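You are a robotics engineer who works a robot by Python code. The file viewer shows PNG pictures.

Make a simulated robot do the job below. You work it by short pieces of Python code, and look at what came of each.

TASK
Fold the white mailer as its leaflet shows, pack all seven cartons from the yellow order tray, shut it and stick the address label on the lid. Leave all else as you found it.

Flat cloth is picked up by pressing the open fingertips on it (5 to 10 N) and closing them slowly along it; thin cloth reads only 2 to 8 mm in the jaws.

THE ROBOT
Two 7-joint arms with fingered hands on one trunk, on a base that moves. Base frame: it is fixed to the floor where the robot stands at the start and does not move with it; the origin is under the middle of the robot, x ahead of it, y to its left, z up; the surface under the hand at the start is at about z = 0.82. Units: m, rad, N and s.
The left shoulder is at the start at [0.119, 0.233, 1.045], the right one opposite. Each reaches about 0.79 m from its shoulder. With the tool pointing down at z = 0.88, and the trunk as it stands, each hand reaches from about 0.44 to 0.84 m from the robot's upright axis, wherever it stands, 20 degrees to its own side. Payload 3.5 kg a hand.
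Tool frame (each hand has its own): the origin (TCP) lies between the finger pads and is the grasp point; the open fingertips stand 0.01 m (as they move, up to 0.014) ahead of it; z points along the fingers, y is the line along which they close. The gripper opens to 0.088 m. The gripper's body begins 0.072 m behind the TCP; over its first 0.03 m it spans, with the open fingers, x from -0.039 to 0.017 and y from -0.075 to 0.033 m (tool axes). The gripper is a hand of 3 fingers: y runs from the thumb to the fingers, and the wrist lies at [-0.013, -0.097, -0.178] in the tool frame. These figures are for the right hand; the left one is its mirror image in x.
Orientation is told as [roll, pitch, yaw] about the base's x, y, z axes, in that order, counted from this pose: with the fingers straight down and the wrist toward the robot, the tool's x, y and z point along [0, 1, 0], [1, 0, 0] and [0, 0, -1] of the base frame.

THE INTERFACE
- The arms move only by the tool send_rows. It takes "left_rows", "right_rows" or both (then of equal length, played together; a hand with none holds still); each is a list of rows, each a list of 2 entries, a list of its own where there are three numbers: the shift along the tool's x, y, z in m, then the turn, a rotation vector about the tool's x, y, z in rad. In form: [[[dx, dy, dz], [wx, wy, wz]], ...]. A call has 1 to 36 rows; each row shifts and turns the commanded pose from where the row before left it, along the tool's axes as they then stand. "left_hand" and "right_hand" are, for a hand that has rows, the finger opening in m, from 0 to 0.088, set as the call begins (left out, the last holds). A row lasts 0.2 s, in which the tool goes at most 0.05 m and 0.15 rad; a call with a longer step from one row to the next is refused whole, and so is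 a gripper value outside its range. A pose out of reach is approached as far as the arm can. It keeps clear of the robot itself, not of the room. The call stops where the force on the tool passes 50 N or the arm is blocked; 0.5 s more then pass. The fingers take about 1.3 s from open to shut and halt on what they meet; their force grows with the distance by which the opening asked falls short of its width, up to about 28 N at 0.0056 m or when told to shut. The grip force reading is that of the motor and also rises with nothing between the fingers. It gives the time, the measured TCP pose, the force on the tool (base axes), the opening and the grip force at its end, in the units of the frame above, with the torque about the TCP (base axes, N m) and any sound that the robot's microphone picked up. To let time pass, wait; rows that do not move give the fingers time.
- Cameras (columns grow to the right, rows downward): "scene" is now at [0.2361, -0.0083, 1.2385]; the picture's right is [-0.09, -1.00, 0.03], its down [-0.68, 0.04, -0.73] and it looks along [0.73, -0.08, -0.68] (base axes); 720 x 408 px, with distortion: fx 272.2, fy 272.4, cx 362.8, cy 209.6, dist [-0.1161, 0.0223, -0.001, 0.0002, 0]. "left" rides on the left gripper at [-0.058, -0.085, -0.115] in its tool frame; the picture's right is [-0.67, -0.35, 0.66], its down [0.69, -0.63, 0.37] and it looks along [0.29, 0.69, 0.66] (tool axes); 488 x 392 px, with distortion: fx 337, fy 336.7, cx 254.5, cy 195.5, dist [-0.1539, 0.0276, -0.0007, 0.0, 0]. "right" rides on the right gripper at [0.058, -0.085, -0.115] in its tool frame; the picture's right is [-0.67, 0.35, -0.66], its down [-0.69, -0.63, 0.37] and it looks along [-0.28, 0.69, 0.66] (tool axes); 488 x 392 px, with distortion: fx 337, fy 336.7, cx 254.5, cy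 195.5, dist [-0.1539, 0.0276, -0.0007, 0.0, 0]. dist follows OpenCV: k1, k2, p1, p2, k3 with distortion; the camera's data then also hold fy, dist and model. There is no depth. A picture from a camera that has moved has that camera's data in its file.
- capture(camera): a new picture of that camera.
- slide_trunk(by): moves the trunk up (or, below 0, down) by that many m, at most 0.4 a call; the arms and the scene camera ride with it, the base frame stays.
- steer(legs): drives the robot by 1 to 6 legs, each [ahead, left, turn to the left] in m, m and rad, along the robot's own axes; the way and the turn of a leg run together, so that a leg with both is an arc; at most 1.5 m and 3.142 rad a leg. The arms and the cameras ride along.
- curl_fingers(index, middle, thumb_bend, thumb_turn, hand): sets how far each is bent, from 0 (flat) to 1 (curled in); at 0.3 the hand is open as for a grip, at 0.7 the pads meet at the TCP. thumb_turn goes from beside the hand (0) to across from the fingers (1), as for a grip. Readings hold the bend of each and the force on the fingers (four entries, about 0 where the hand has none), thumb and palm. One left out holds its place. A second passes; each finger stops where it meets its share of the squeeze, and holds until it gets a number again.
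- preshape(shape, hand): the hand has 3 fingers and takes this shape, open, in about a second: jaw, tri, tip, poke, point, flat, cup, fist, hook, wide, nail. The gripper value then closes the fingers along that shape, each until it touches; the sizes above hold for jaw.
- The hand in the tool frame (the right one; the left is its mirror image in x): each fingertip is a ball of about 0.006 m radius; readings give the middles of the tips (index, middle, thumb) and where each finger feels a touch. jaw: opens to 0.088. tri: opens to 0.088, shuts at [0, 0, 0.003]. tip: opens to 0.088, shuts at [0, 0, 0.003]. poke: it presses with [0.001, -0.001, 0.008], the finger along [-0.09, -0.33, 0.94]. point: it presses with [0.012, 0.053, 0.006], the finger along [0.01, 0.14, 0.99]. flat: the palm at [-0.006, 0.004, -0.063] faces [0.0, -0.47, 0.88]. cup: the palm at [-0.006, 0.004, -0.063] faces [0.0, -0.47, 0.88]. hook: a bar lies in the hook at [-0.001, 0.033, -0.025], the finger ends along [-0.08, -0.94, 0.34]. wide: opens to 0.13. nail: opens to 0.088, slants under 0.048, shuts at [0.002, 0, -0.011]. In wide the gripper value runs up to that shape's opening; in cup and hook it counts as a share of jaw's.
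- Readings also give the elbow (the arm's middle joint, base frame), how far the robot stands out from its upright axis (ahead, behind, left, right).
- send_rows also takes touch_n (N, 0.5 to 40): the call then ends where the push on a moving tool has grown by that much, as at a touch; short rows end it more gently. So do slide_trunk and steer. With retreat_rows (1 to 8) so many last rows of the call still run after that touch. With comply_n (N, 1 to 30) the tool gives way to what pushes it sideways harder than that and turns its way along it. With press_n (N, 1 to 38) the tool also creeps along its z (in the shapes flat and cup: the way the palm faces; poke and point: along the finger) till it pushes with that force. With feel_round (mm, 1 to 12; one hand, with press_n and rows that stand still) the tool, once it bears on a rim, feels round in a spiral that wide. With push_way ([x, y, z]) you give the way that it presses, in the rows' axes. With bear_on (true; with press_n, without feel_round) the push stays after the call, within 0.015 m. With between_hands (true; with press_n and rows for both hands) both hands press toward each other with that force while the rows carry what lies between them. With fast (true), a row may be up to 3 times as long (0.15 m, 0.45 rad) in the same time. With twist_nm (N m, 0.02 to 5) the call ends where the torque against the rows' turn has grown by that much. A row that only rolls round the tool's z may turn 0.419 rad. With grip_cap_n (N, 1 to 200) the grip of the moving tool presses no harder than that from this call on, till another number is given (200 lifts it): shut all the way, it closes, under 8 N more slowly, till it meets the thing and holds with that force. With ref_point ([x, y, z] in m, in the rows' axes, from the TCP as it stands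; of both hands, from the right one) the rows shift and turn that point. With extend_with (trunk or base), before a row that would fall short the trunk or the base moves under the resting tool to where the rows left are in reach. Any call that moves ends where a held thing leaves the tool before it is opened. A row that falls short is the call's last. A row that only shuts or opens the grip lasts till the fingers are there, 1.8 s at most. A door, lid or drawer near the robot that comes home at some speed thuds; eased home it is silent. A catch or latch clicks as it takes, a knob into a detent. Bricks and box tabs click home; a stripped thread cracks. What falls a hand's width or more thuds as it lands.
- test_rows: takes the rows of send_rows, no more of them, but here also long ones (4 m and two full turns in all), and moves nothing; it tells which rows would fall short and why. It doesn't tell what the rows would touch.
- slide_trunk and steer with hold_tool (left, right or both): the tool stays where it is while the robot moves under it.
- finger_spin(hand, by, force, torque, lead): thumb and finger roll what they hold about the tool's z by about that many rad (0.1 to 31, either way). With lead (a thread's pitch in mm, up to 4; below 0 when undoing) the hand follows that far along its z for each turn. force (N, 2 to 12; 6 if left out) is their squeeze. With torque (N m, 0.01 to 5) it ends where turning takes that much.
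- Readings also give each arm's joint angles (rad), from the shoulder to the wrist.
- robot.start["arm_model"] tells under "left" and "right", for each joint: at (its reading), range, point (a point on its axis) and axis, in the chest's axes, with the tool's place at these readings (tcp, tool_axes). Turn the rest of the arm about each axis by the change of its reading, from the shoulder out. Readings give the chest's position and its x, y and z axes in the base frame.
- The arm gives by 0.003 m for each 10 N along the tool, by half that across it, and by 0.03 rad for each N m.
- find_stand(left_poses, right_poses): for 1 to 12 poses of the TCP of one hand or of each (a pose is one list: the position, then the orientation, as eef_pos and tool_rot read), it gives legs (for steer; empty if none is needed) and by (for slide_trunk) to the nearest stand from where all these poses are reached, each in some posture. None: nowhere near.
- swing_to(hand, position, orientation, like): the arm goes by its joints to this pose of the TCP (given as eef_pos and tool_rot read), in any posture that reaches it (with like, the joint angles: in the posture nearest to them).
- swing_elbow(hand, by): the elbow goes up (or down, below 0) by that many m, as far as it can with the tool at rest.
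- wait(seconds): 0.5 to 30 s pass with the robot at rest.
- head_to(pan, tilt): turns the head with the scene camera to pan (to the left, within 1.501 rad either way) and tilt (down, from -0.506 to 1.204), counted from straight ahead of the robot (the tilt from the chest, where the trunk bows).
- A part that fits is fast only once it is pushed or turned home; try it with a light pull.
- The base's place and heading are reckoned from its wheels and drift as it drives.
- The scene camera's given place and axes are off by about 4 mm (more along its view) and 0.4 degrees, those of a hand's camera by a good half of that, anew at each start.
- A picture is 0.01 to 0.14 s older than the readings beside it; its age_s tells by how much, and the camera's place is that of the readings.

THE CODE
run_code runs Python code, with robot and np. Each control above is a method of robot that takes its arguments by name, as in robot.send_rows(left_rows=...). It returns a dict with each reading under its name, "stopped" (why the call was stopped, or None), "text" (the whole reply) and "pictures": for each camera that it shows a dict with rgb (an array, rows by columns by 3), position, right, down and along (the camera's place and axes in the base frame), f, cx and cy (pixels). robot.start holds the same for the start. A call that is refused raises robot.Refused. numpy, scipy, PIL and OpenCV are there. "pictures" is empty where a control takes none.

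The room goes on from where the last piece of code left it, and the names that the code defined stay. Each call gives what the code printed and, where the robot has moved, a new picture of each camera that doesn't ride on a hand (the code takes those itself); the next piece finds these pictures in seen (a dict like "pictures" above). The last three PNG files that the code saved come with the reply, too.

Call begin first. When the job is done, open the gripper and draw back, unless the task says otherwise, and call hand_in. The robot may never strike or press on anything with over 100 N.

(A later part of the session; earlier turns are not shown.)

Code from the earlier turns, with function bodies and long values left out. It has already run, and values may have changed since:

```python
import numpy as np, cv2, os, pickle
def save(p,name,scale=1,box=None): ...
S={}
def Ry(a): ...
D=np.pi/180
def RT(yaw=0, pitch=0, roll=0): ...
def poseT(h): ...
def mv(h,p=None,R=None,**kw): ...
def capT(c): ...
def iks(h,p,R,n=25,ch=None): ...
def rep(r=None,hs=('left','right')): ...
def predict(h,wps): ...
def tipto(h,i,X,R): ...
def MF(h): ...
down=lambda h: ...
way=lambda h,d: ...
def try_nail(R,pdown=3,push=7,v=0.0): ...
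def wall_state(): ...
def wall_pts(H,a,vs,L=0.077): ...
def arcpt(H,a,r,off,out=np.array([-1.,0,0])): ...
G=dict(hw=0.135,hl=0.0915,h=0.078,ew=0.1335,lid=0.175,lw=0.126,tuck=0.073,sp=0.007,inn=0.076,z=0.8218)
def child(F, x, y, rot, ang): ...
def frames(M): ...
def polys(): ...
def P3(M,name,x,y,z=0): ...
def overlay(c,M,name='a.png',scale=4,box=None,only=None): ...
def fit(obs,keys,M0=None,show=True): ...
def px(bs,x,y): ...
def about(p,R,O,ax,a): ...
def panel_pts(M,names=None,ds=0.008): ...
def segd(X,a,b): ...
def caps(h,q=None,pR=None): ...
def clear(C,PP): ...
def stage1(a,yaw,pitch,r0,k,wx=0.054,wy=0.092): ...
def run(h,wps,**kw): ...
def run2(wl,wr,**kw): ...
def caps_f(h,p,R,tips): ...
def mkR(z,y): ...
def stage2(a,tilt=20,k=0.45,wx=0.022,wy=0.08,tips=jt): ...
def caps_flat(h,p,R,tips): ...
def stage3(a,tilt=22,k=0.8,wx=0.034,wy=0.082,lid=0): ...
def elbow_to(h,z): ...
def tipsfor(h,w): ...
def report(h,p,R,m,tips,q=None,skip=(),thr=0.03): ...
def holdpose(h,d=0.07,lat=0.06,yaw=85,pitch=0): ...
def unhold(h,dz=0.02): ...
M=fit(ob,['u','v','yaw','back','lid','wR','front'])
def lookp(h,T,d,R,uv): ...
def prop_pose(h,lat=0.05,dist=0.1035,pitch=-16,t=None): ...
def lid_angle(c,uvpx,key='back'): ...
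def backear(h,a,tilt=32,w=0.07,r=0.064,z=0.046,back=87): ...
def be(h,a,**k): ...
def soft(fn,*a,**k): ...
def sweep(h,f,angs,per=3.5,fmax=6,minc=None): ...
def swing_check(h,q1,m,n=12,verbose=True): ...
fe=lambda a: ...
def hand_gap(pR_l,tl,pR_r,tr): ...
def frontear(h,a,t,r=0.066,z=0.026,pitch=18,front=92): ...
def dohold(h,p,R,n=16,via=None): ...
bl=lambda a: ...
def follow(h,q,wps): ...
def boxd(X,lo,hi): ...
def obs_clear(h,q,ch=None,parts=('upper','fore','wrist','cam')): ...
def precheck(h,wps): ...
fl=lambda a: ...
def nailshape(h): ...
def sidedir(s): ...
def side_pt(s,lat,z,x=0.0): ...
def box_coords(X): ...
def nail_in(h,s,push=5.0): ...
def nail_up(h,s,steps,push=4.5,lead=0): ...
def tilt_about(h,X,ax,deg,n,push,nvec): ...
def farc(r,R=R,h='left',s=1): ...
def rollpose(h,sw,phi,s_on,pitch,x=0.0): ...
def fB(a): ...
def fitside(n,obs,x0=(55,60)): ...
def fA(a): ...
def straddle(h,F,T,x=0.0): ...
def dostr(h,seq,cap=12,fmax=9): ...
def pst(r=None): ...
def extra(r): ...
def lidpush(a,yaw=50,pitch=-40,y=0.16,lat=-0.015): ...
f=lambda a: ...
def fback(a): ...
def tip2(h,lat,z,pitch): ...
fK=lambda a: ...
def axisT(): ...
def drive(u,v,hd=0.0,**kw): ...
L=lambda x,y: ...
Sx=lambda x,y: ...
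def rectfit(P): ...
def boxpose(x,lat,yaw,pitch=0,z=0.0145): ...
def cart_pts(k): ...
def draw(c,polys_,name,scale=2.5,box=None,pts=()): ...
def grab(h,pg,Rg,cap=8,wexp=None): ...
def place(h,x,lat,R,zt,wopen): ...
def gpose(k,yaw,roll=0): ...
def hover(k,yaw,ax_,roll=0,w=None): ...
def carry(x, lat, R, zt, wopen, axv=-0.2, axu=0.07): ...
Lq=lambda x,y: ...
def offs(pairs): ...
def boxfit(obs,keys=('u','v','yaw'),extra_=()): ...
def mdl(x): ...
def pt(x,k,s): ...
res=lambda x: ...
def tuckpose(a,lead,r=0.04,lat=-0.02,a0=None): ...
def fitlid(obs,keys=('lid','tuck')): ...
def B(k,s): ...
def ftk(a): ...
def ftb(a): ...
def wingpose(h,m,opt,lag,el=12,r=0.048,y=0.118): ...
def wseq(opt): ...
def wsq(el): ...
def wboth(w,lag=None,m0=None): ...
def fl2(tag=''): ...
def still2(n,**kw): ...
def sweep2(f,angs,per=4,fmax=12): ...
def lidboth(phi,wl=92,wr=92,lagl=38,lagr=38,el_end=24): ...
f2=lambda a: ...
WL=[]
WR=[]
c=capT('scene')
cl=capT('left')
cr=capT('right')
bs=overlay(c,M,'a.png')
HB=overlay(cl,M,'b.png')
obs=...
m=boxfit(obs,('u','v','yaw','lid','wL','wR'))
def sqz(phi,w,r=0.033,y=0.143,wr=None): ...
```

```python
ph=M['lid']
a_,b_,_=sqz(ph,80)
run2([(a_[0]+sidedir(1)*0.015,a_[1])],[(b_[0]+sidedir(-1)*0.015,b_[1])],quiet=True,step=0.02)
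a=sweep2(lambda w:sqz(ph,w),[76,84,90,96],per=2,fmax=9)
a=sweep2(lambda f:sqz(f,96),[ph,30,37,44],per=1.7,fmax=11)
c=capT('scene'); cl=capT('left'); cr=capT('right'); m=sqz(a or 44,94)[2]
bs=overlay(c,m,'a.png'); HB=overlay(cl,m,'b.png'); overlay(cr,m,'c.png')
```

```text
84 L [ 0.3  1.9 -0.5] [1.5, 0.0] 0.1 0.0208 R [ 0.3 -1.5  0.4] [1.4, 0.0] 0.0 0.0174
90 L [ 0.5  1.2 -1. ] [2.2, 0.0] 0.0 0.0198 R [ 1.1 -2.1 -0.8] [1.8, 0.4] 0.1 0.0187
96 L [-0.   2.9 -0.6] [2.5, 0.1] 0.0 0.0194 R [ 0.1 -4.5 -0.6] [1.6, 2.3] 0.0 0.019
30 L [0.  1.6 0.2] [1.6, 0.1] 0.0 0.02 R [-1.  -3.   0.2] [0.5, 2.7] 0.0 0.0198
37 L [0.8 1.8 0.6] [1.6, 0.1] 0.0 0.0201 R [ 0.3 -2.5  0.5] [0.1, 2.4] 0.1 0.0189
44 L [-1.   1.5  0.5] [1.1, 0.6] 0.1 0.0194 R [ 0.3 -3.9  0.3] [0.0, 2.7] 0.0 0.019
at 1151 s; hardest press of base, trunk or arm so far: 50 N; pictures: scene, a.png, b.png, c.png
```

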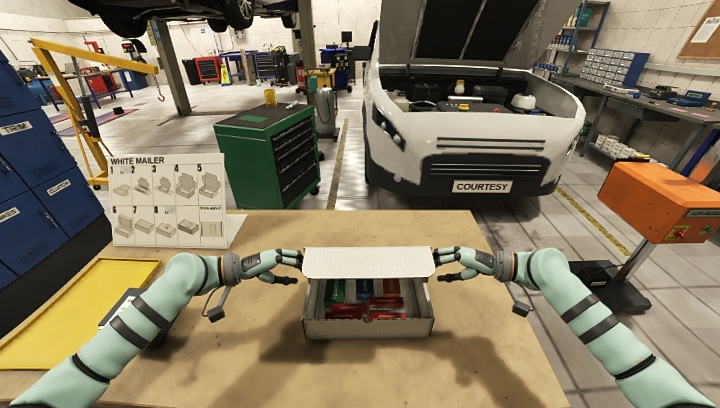

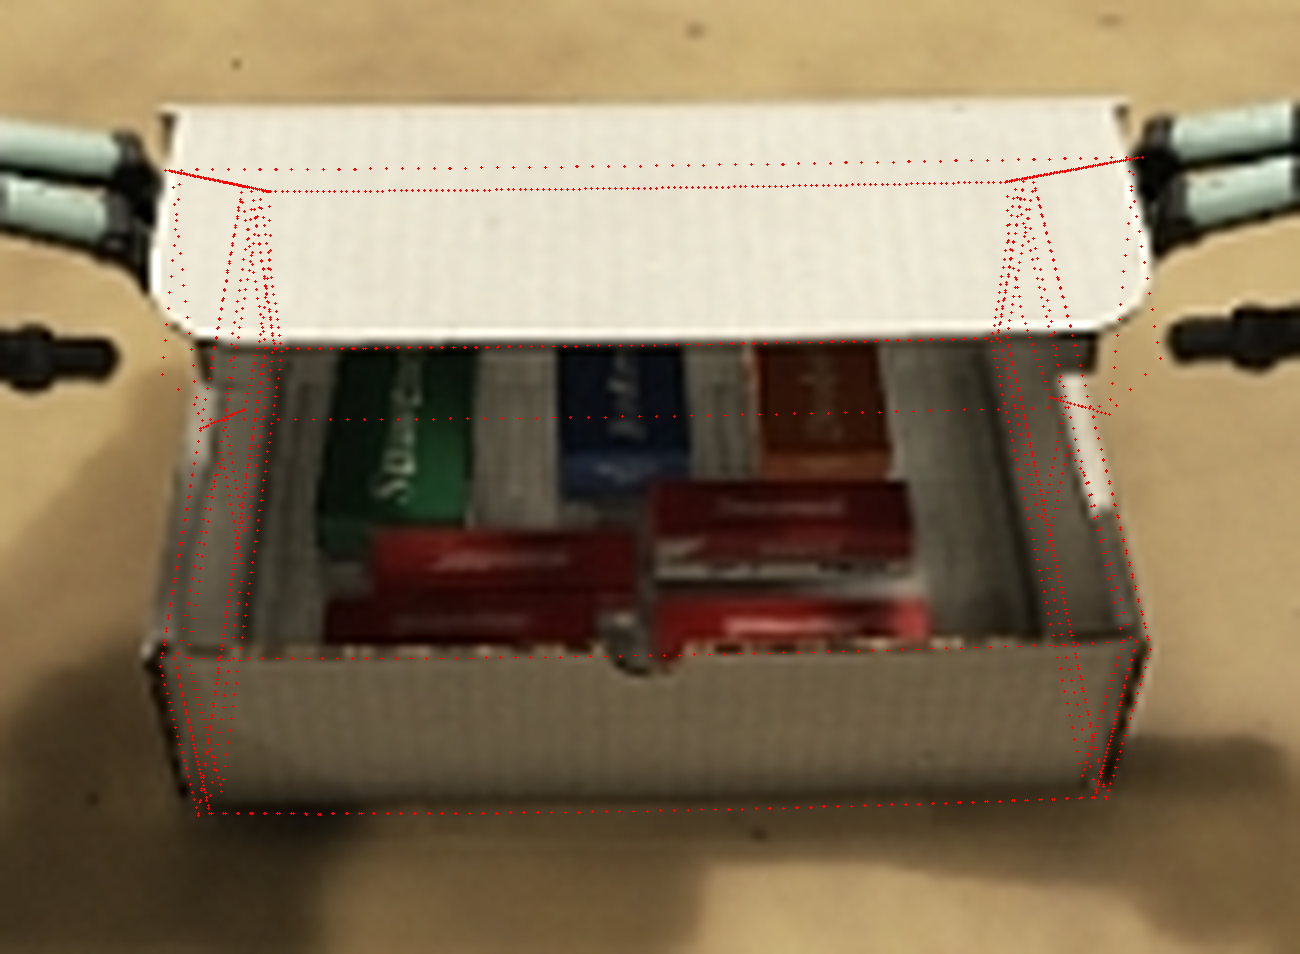

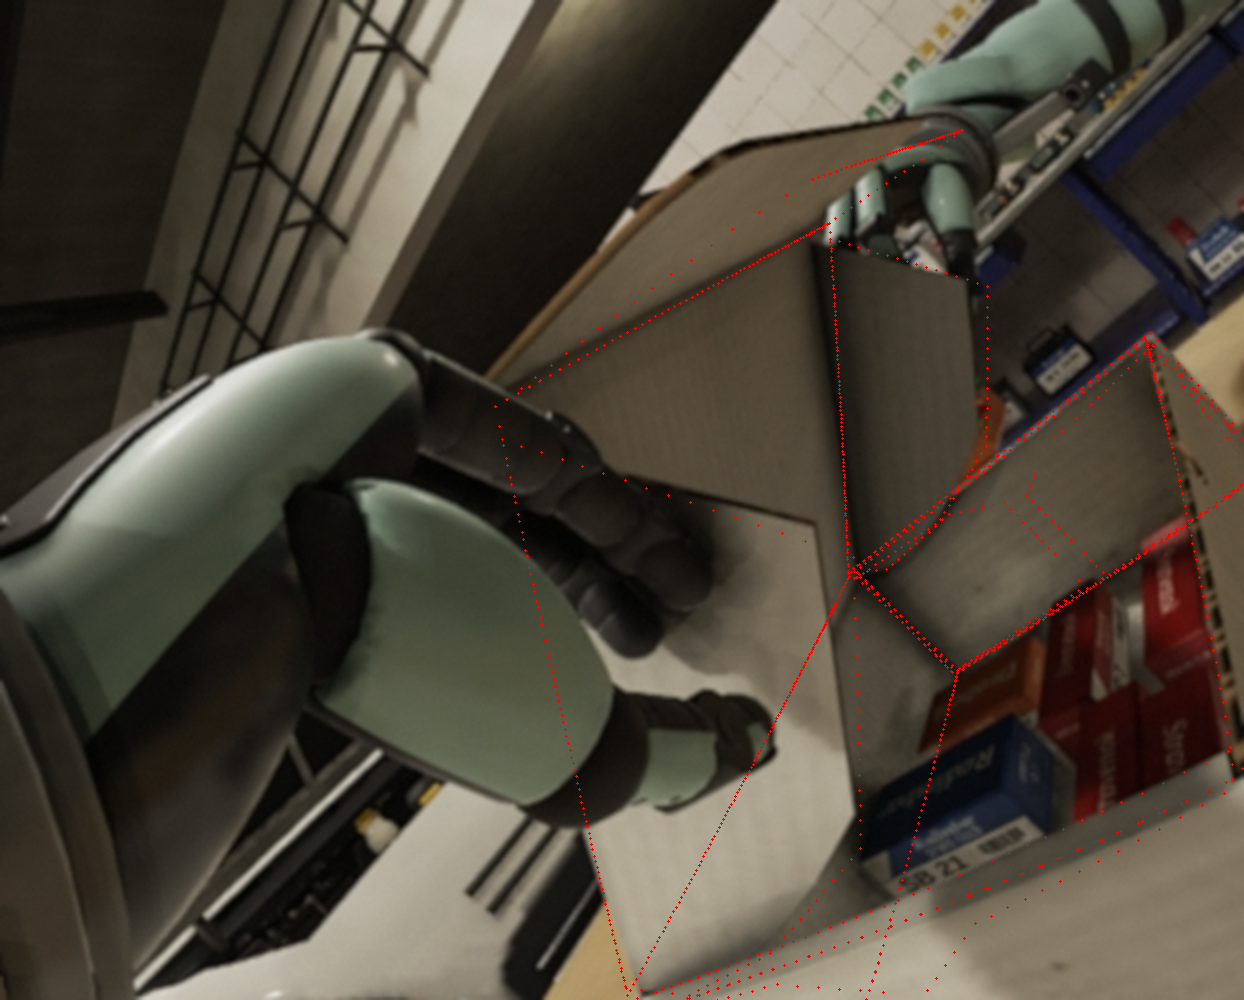

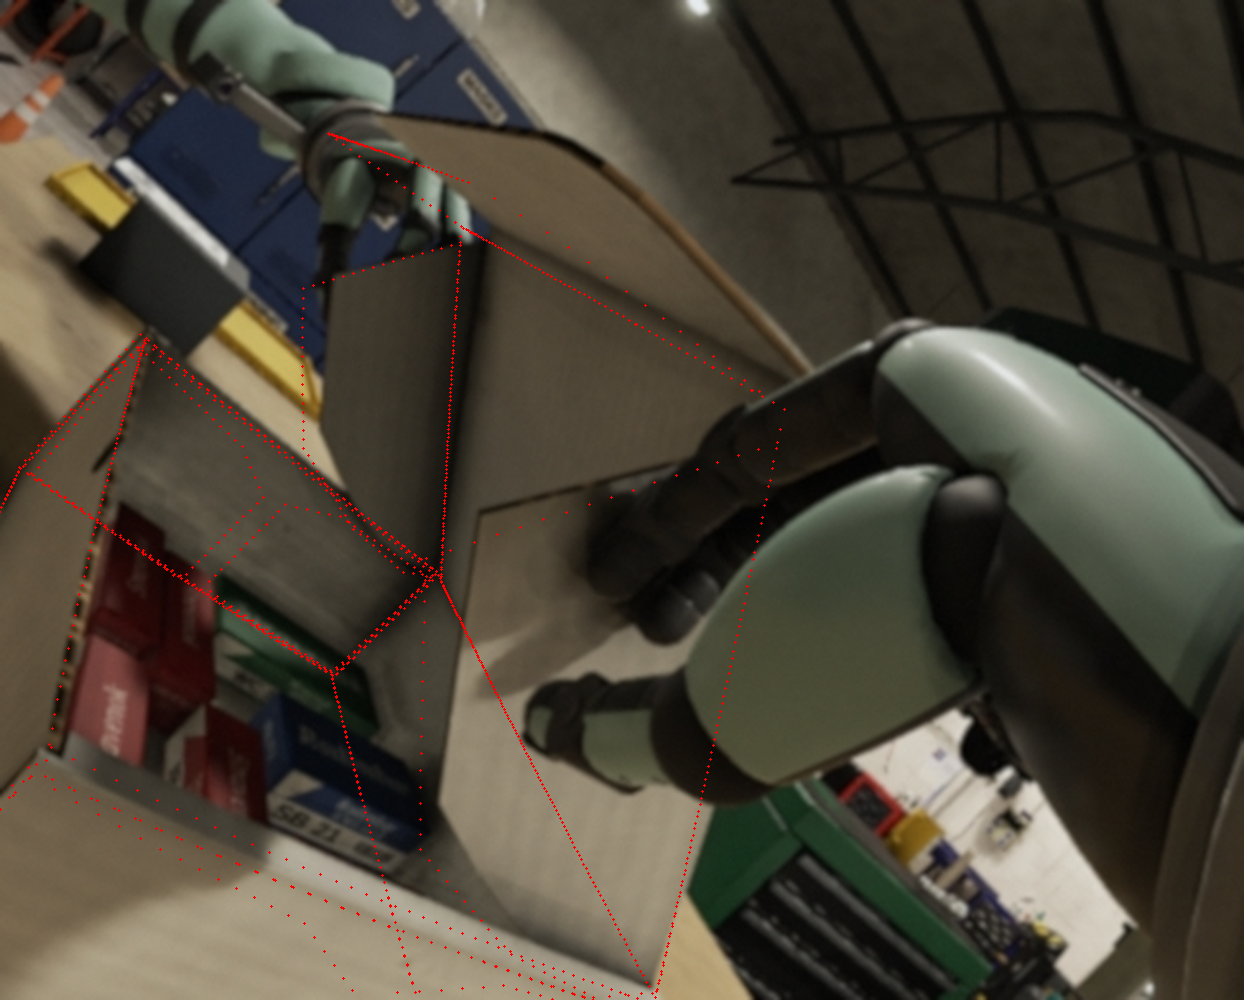

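```python
f3=lambda f:sqz(f,np.interp(f,[44,50],[96,98]))
a=sweep2(f3,[44,50,57,64],per=1.7,fmax=11)
c=capT('scene'); cl=capT('left'); cr=capT('right'); m=sqz((a or 64)-6,92)[2]
bs=overlay(c,m,'a.png'); HB=overlay(cl,m,'b.png'); overlay(cr,m,'c.png')
```

```text
50 L [0.1 1.6 0.5] [1.1, 0.2] 0.0 0.0207 R [ 0.7 -1.9  0. ] [0.0, 1.8] 0.0 0.0192
57 L [ 0.7 -0.6 -0.4] [0.0, 0.0] 0.0 0.0197 R [ 0.   0.4 -0.7] [0.1, 0.0] 0.0 0.0192
64 L [-0.1 -0.3  0.6] [0.0, 0.1] 0.1 0.0195 R [ 0.1  0.  -0.2] [0.0, 0.0] 0.1 0.0192
at 1155 s; hardest press of base, trunk or arm so far: 50 N; pictures: scene, a.png, b.png, c.png
```

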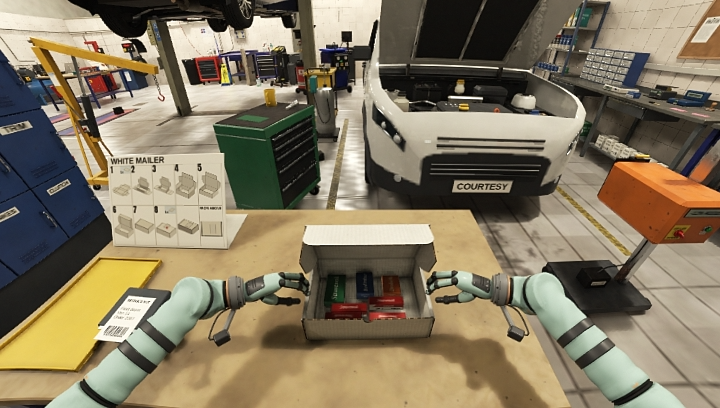

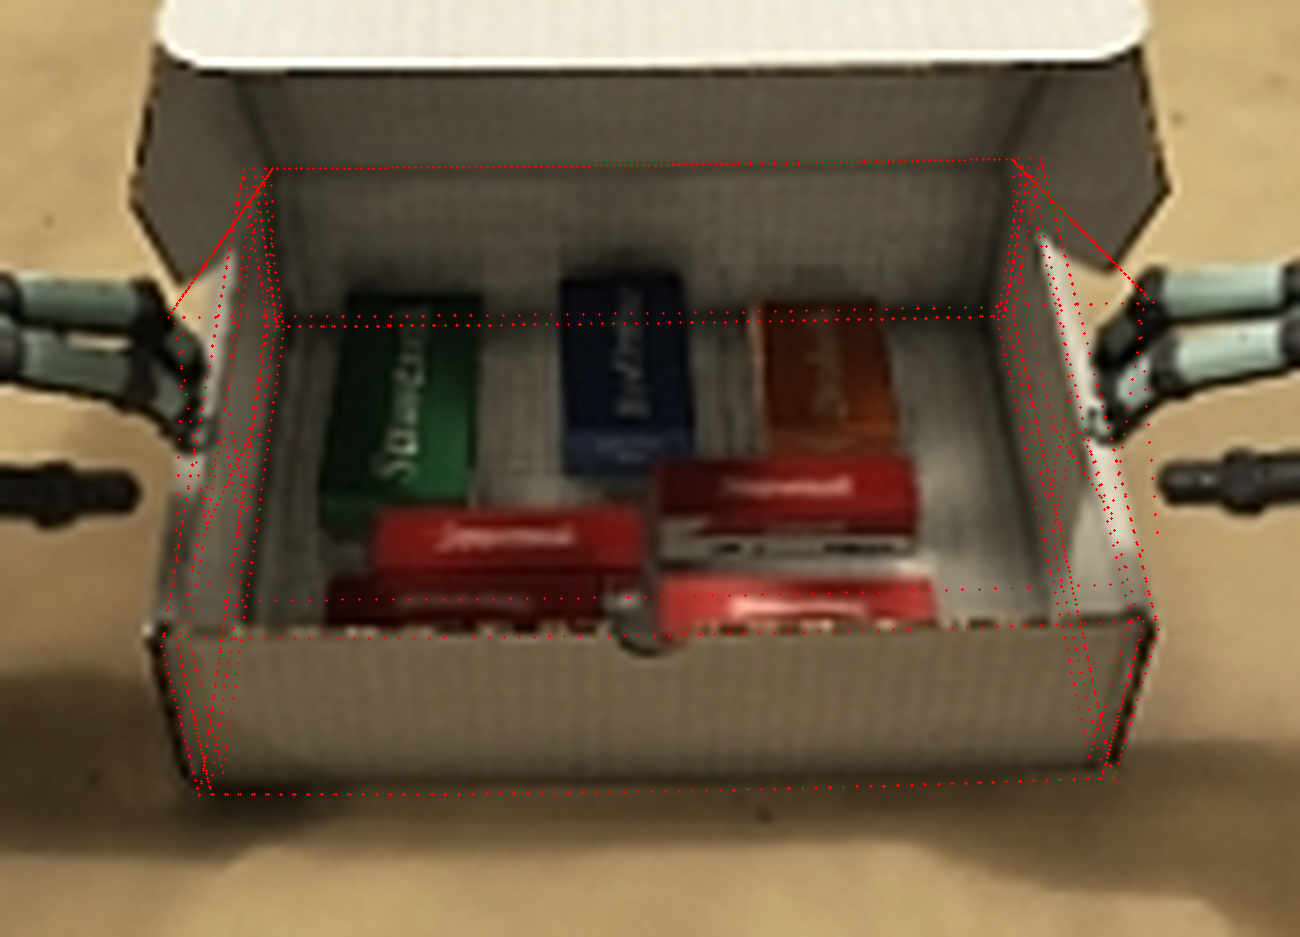

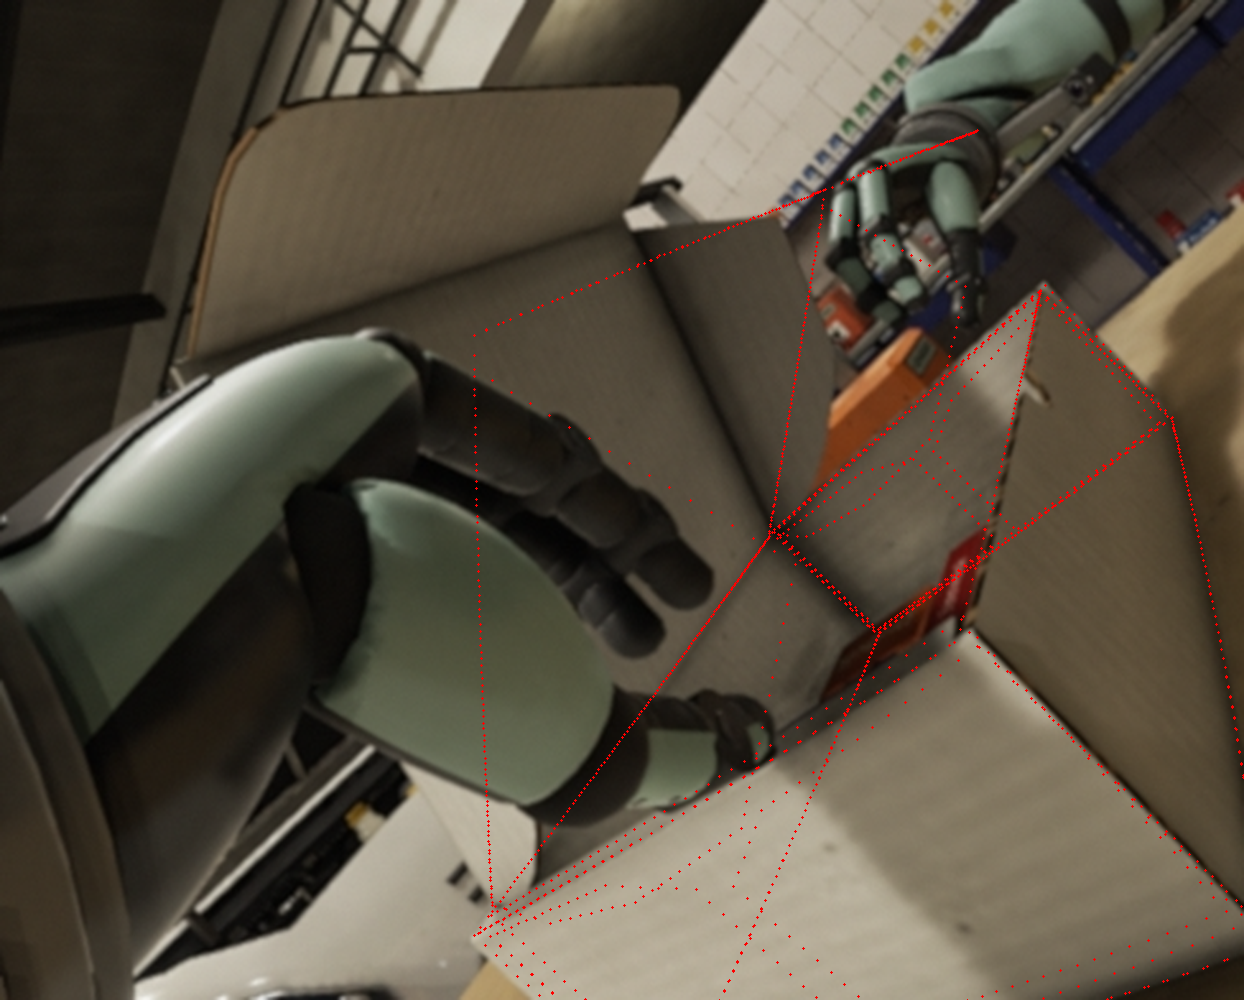

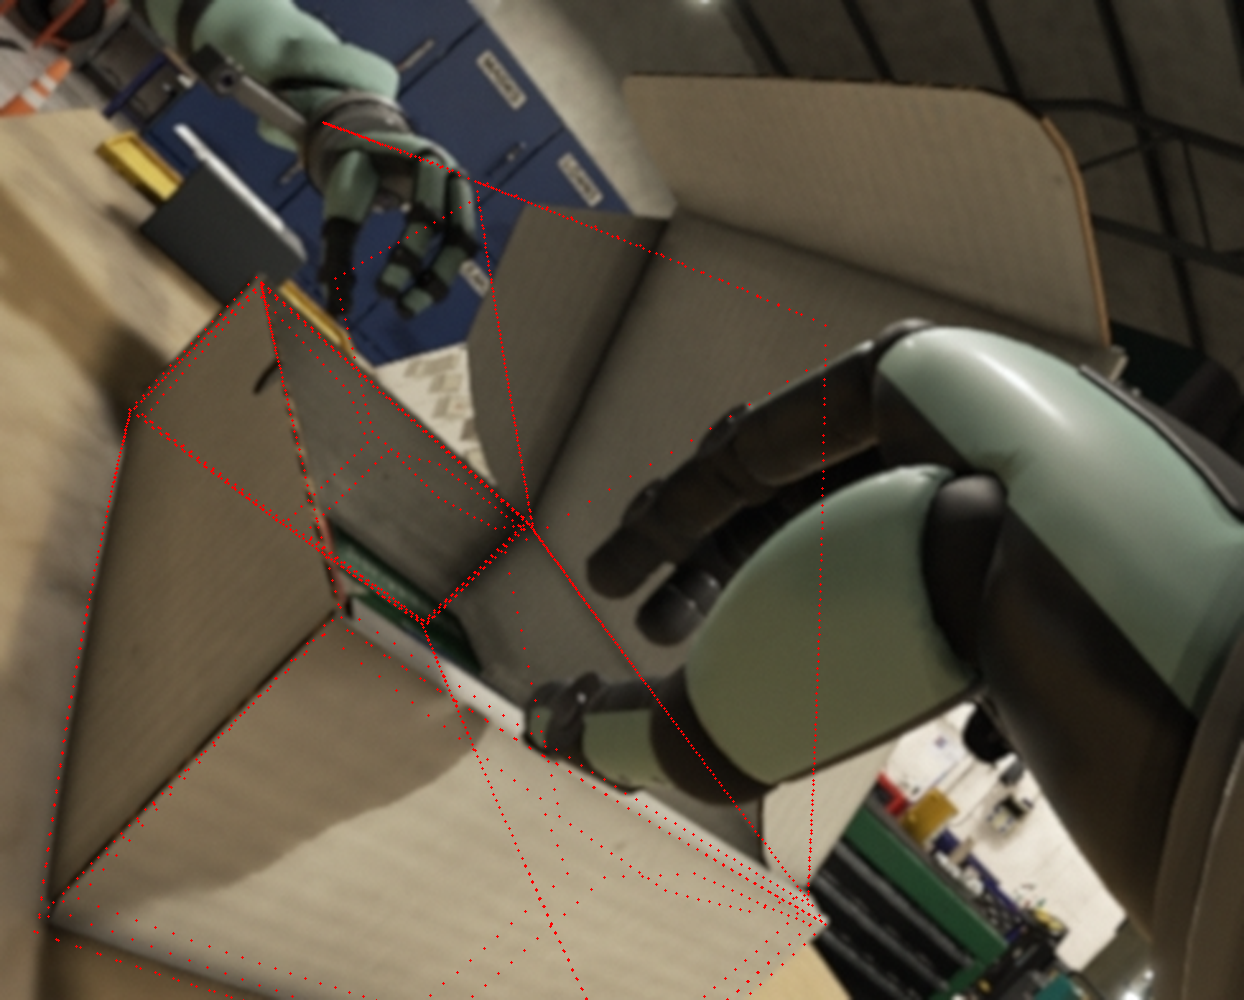

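```python
M.update(lid=25.5,wL=83,wR=83,v=M['v']+0.001)
h='right'
def lidtop(h,phi,yaw,pitch,y=0.156,lat=-0.02,i=(0,1)):
    m=dict(M,lid=phi); X=P3(m,'lid',y,lat,-0.0075); R=RT(M['yaw']+yaw,pitch)
    return tipto(h,i,X,R),R,m
fP=lambda a:lidtop('right',a,62,-12)
WL=[(side_pt(1,0.21,G['z']+0.13,-0.05),poseT('left')[1]),(side_pt(1,0.24,G['z']+0.17,-0.03),RT(M['yaw']-70,-35))]
p,R,_=fP(14)
WR=[(side_pt(-1,0.21,G['z']+0.13,-0.05),poseT('right')[1]),(side_pt(-1,0.23,G['z']+0.30,-0.02),RT(M['yaw']+66,-25))]
run2(WL,WR,quiet=True,right_hand=0.008)
p,R,_=fP(17)
wps=[(p+[0,0,0.07],R),(p,R)]+[fP(a)[:2] for a in(26,45,66)]; ms=[M,M]+[fP(a)[2] for a in (26,45,66)]
for k in range(1,6):
    pr=predict(h,wps[:k]); print(pr['q'],pr['margin'],pr['err'],report(h,*wps[k-1],ms[k-1],np.array(S['right_fingertips']),pr['q'],thr=0.02))
```

```text
[ 1.49  0.72 -0.84  1.27  2.02 -1.29  0.04] 0.5 0.0 {}
[ 1.35  0.7  -0.86  1.31  1.91 -1.17 -0.03] 0.5 0.0 {'idx': (0.019, 'lid'), 'thb': (0.01, 'tuck'), 'tht': (0.012, 'lid')}
[ 1.31  0.75 -0.87  1.45  1.86 -1.14  0.05] 0.5 0.0 {'idx': (-0.002, 'lid'), 'mid': (0.007, 'lid'), 'thb': (-0.002, 'tuck'), 'tht': (-0.003, 'tuck')}
[ 1.22  0.83 -0.9   1.68  1.74 -1.06  0.18] 0.5 0.0 {'idx': (-0.0, 'lid'), 'mid': (0.006, 'lid'), 'thb': (0.006, 'tuck'), 'tht': (-0.006, 'lid')}
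[ 1.1   0.86 -0.93  1.82  1.58 -0.99  0.25] 0.5 0.0 {'idx': (0.001, 'lid'), 'mid': (0.005, 'lid'), 'thb': (0.014, 'tuck'), 'tht': (-0.003, 'lid')}
at 1156 s; hardest press of base, trunk or arm so far: 50 N; pictures: scene
```

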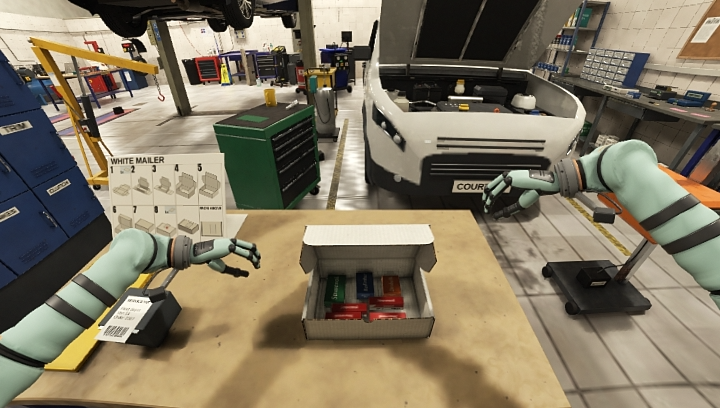

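```python
import inspect
c=capT('scene'); bs=overlay(c,M,'s.png'); print(bs)
cl=capT('left'); save(cl,'l.png',2)
cr=capT('right'); save(cr,'r.png',2)
rep()
print(HB)
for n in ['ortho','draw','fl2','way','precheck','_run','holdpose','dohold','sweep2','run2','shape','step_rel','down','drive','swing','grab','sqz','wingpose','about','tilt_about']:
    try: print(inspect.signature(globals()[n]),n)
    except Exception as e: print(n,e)
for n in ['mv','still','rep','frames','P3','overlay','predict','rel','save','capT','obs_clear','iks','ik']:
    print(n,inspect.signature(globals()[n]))
```

```text
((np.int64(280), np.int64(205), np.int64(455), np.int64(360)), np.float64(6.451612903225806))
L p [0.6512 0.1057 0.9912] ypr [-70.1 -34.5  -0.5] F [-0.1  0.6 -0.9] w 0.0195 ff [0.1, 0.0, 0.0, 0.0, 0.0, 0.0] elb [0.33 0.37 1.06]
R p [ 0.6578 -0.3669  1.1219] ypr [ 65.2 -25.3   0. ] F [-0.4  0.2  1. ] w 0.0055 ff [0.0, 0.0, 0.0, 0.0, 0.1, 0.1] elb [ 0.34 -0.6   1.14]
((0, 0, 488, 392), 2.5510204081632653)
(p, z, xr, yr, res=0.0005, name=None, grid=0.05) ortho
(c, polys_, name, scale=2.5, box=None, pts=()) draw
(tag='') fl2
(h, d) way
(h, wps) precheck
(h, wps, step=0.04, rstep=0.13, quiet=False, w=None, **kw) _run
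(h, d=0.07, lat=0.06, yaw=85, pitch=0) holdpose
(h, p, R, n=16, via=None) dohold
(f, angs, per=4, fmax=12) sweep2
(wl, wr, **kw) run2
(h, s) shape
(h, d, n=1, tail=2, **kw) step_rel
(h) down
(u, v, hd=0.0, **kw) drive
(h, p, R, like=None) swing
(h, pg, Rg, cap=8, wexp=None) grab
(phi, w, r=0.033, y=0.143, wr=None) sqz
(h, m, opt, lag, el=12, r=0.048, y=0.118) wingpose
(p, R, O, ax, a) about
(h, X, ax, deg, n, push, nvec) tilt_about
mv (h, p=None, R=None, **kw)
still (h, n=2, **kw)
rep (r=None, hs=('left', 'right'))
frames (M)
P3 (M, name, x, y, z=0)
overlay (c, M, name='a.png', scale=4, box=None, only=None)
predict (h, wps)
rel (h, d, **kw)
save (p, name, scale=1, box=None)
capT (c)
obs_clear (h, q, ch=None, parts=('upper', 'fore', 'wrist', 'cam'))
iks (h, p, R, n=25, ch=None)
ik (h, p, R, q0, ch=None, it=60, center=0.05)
at 1156 s; hardest press of base, trunk or arm so far: 50 N; pictures: s.png, l.png, r.png
```

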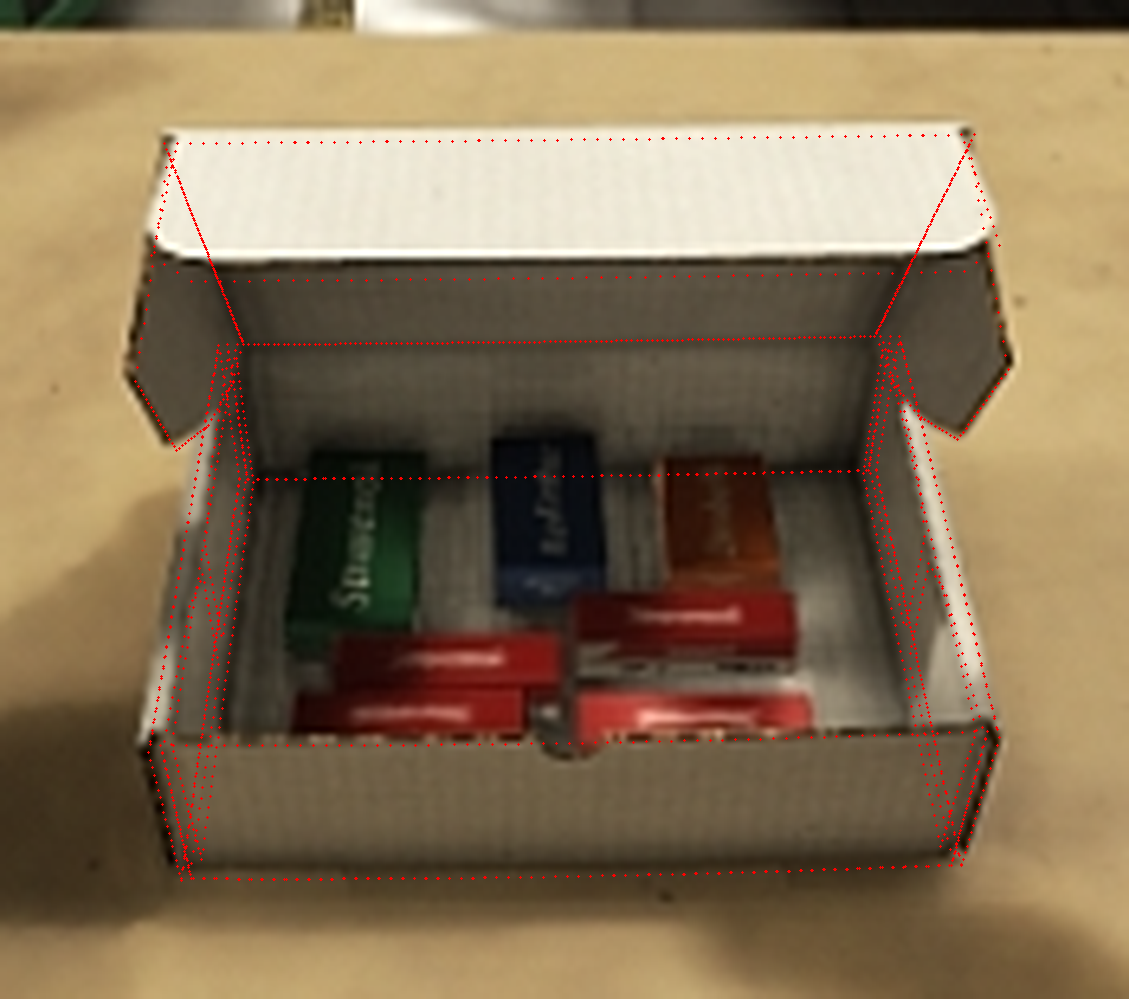

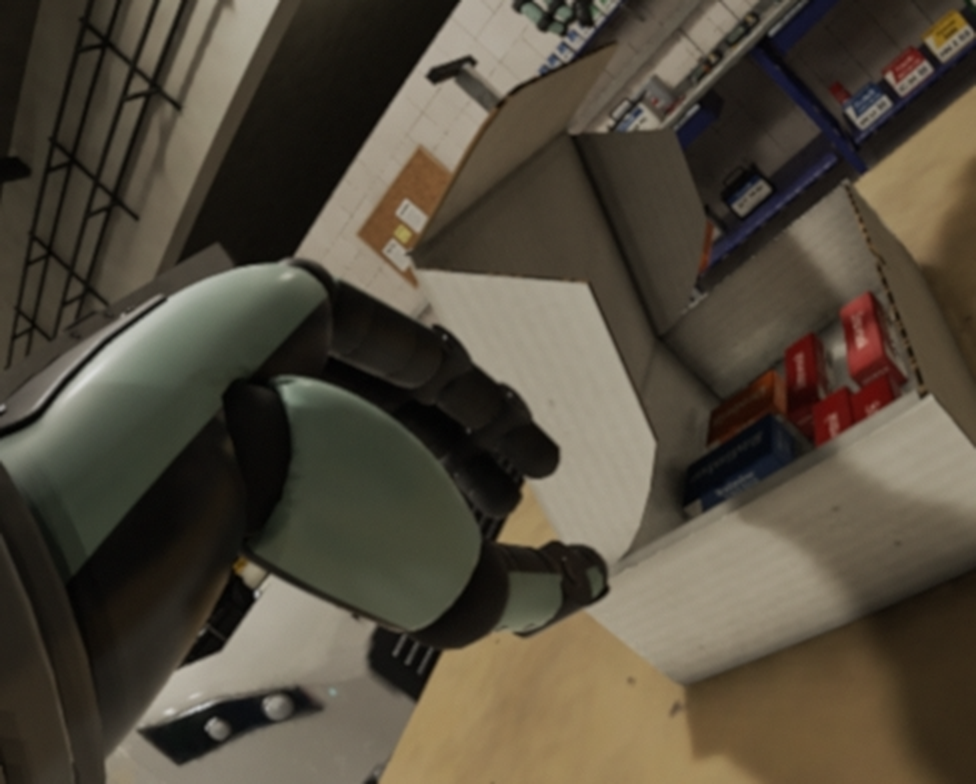

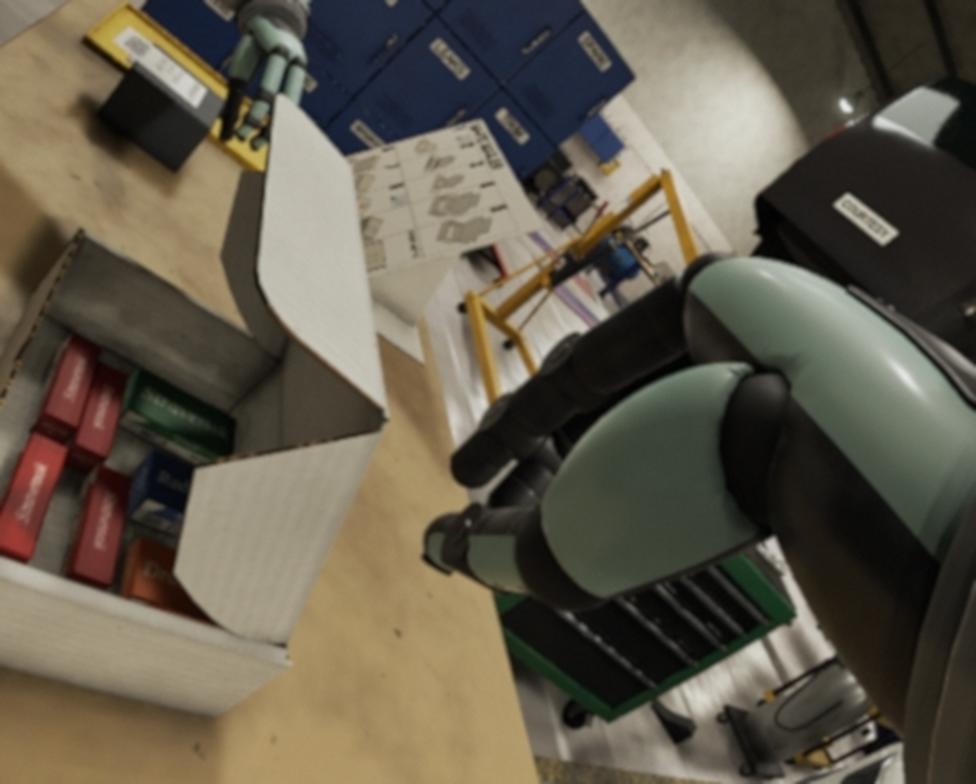

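```python
h='right'
tips=np.array(S['right_fingertips']); print(tips)
for yaw,pitch in [(85,-10),(80,-5),(90,-15),(75,0)]:
    print('--',yaw,pitch)
    for phi in (25,45,66):
        p,R,m=lidtop(h,phi,yaw,pitch,y=0.158,lat=-0.01,i=0)
        qs=iks(h,p,R,n=8)
        F=frames(m)
        tt=[p+R@t for t in tips]
        o=P3(m,'lid',0,0,0); n=P3(m,'lid',0,0,-1)-o; ey=P3(m,'lid',1,0,0)-o
        print(phi,p.round(3),len(qs),[(round((t-o)@ey,3),round((t-o)@n,4)) for t in tt],report(h,p,R,m,tips,thr=0.012))
print(qs[0] if len(qs) else None, S['right_joints'] if 'right_joints' in S else [k for k in S.keys()])
```

```text
[[ 0.0048  0.0101  0.0027]
 [-0.0089  0.009   0.0041]
 [ 0.0004 -0.0109  0.0028]]
-- 85 -10
25 [ 0.718 -0.158  1.05 ] 4 [(np.float64(0.158), np.float64(0.0075)), (np.float64(0.151), np.float64(0.0192)), (np.float64(0.154), np.float64(0.0083))] {'idx': (0.001, 'lid'), 'thb': (0.008, 'lid'), 'tht': (0.002, 'lid')}
45 [ 0.671 -0.157  1.021] 4 [(np.float64(0.158), np.float64(0.0075)), (np.float64(0.147), np.float64(0.0161)), (np.float64(0.154), np.float64(0.0067))] {'idx': (0.001, 'lid'), 'mid': (0.01, 'lid'), 'tht': (0.0, 'lid')}
66 [ 0.636 -0.157  0.976] 3 [(np.float64(0.158), np.float64(0.0075)), (np.float64(0.145), np.float64(0.0118)), (np.float64(0.154), np.float64(0.0052))] {'idx': (0.001, 'lid'), 'mid': (0.006, 'lid'), 'tht': (-0.001, 'lid')}
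-- 80 -5
25 [ 0.717 -0.158  1.051] 4 [(np.float64(0.158), np.float64(0.0075)), (np.float64(0.151), np.float64(0.019)), (np.float64(0.156), np.float64(0.0073))] {'idx': (0.001, 'lid'), 'thb': (0.009, 'lid'), 'tht': (0.0, 'lid')}
45 [ 0.671 -0.158  1.022] 3 [(np.float64(0.158), np.float64(0.0075)), (np.float64(0.148), np.float64(0.016)), (np.float64(0.156), np.float64(0.0067))] {'idx': (0.001, 'lid'), 'mid': (0.01, 'lid'), 'tht': (-0.0, 'lid')}
66 [ 0.635 -0.157  0.976] 3 [(np.float64(0.158), np.float64(0.0075)), (np.float64(0.145), np.float64(0.0117)), (np.float64(0.157), np.float64(0.006))] {'idx': (0.001, 'lid'), 'mid': (0.006, 'lid'), 'tht': (-0.001, 'lid')}
-- 90 -15
25 [ 0.719 -0.158  1.049] 4 [(np.float64(0.158), np.float64(0.0075)), (np.float64(0.151), np.float64(0.0193)), (np.float64(0.151), np.float64(0.0092))] {'idx': (0.001, 'lid'), 'thb': (0.01, 'tuck'), 'tht': (0.003, 'lid')}
45 [ 0.672 -0.157  1.02 ] 4 [(np.float64(0.158), np.float64(0.0075)), (np.float64(0.147), np.float64(0.0162)), (np.float64(0.151), np.float64(0.0068))] {'idx': (0.001, 'lid'), 'mid': (0.01, 'lid'), 'tht': (0.001, 'lid')}
66 [ 0.637 -0.157  0.975] 4 [(np.float64(0.158), np.float64(0.0075)), (np.float64(0.145), np.float64(0.0117)), (np.float64(0.152), np.float64(0.0043))] {'idx': (0.001, 'lid'), 'mid': (0.005, 'lid'), 'tht': (-0.001, 'lid')}
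-- 75 0
25 [ 0.716 -0.158  1.052] 4 [(np.float64(0.158), np.float64(0.0075)), (np.float64(0.151), np.float64(0.0187)), (np.float64(0.158), np.float64(0.0064))] {'idx': (0.001, 'lid'), 'thb': (0.011, 'tuck'), 'tht': (-0.0, 'lid')}
45 [ 0.67  -0.158  1.023] 3 [(np.float64(0.158), np.float64(0.0075)), (np.float64(0.148), np.float64(0.0158)), (np.float64(0.159), np.float64(0.0066))] {'idx': (0.001, 'lid'), 'mid': (0.01, 'lid'), 'tht': (0.0, 'lid')}
66 [ 0.634 -0.157  0.977] 3 [(np.float64(0.158), np.float64(0.0075)), (np.float64(0.146), np.float64(0.0116)), (np.float64(0.159), np.float64(0.0069))] {'idx': (0.001, 'lid'), 'mid': (0.006, 'lid'), 'tht': (0.001, 'lid')}
(array([ 1.3345,  0.784 , -1.0928,  1.5969, -1.8477,  1.1793,  2.4906]), 0.5114155482778502, array([ 0.4465, -0.4825,  1.1446])) ['stopped', 'text', 'time_s', 'left_eef_pos', 'left_tool_rot', 'left_ft_force', 'left_torque', 'left_gripper_width', 'left_grasp_force', 'left_shape', 'left_bend', 'left_finger forces', 'left_fingertips', 'left_joint angles', 'left_elbow', 'right_eef_pos', 'right_tool_rot', 'right_ft_force', 'right_torque', 'right_gripper_width', 'right_grasp_force', 'right_shape', 'right_bend', 'right_finger forces', 'right_fingertips', 'right_joint angles', 'right_elbow', 'trunk travel left (down, up)', 'robot x, y, heading', 'stands out', 'chest position', 'chest axes', 'head pan, tilt', 'arm_model', "left joints allow a turn about the tool's z of", "right joints allow a turn about the tool's z of", 'stopped in row 17 (right hand)', 'stopped in row 16 (right hand)', 'stopped in row 19 (right hand)', 'left_mean force', 'right_mean force', 'right hand out of reach, approached as far as the arm can', 'the left forearm leant on something, up to 15 N', 'stops so far', 'stopped in row 8 (left hand)', 'the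 left forearm leant on something, up to 45 N', 'hardest press of base, trunk or arm so far', 'stopped in row 2 (left hand)', 'left_still pressing with', 'the left forearm leant on something, up to 50 N', 'stopped in row 3 (left hand)', 'the left forearm leant on something, up to 55 N', 'stopped (left hand)', 'right_touch', 'left_touch', 'stopped in row 1 (left hand)', 'stopped in row 5 (left hand)', 'right_still pressing with', 'stopped in row 3 (right hand)', 'heard', 'stopped in row 6 (left hand)', 'stopped in row 13 (left hand)']
at 1156 s; hardest press of base, trunk or arm so far: 50 N; pictures: none, as the robot has not moved
```

```python
h='right'
fP=lambda phi: lidtop('right',phi,80,-5,y=0.158,lat=-0.012,i=0)
p0,R0,_=fP(19)
print(S['right_joint angles'])
mv(h,np.array([0.735,-0.26,1.125]),R0)
mv(h,np.array([p0[0],p0[1],1.11]),R0)
mv(h,p0,R0,step=0.02)
rep(); print(S['right_joint angles'])
c=capT('scene'); bs=overlay(c,M,'s.png')
cl=capT('left'); save(cl,'l.png',2)
```

```text
[0.937, 1.196, -0.4, 1.564, 2.466, -1.321, -0.387]
R p [ 0.7744 -0.4051  1.0729] ypr [ 5.5  9.7 24.9] F [-0.  -0.5  1. ] w 0.0055 ff [0.0, 0.0, 0.1, 0.1, 0.0, 0.1] elb [ 0.43 -0.52  1.2 ]
Traceback (most recent call last):
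  File "code186", line 6, in <module>
    mv(h,np.array([p0[0],p0[1],1.11]),R0)
    ~~^^^^^^^^^^^^^^^^^^^^^^^^^^^^^^^^^^^
  File "code58", line 13, in run
    precheck(h,wps); return _run(h,wps,**kw)
    ~~~~~~~~^^^^^^^
  File "code95", line 17, in precheck
    if q[3]<0.4: raise Halt('precheck: %s arm too stretched at %s'%(h,a))
                 ^^^^^^^^^^^^^^^^^^^^^^^^^^^^^^^^^^^^^^^^^^^^^^^^^^^^^^^^
Halt: precheck: right arm too stretched at [ 0.7675 -0.3643  1.0791]
at 1159 s; hardest press of base, trunk or arm so far: 50 N; pictures: scene
```

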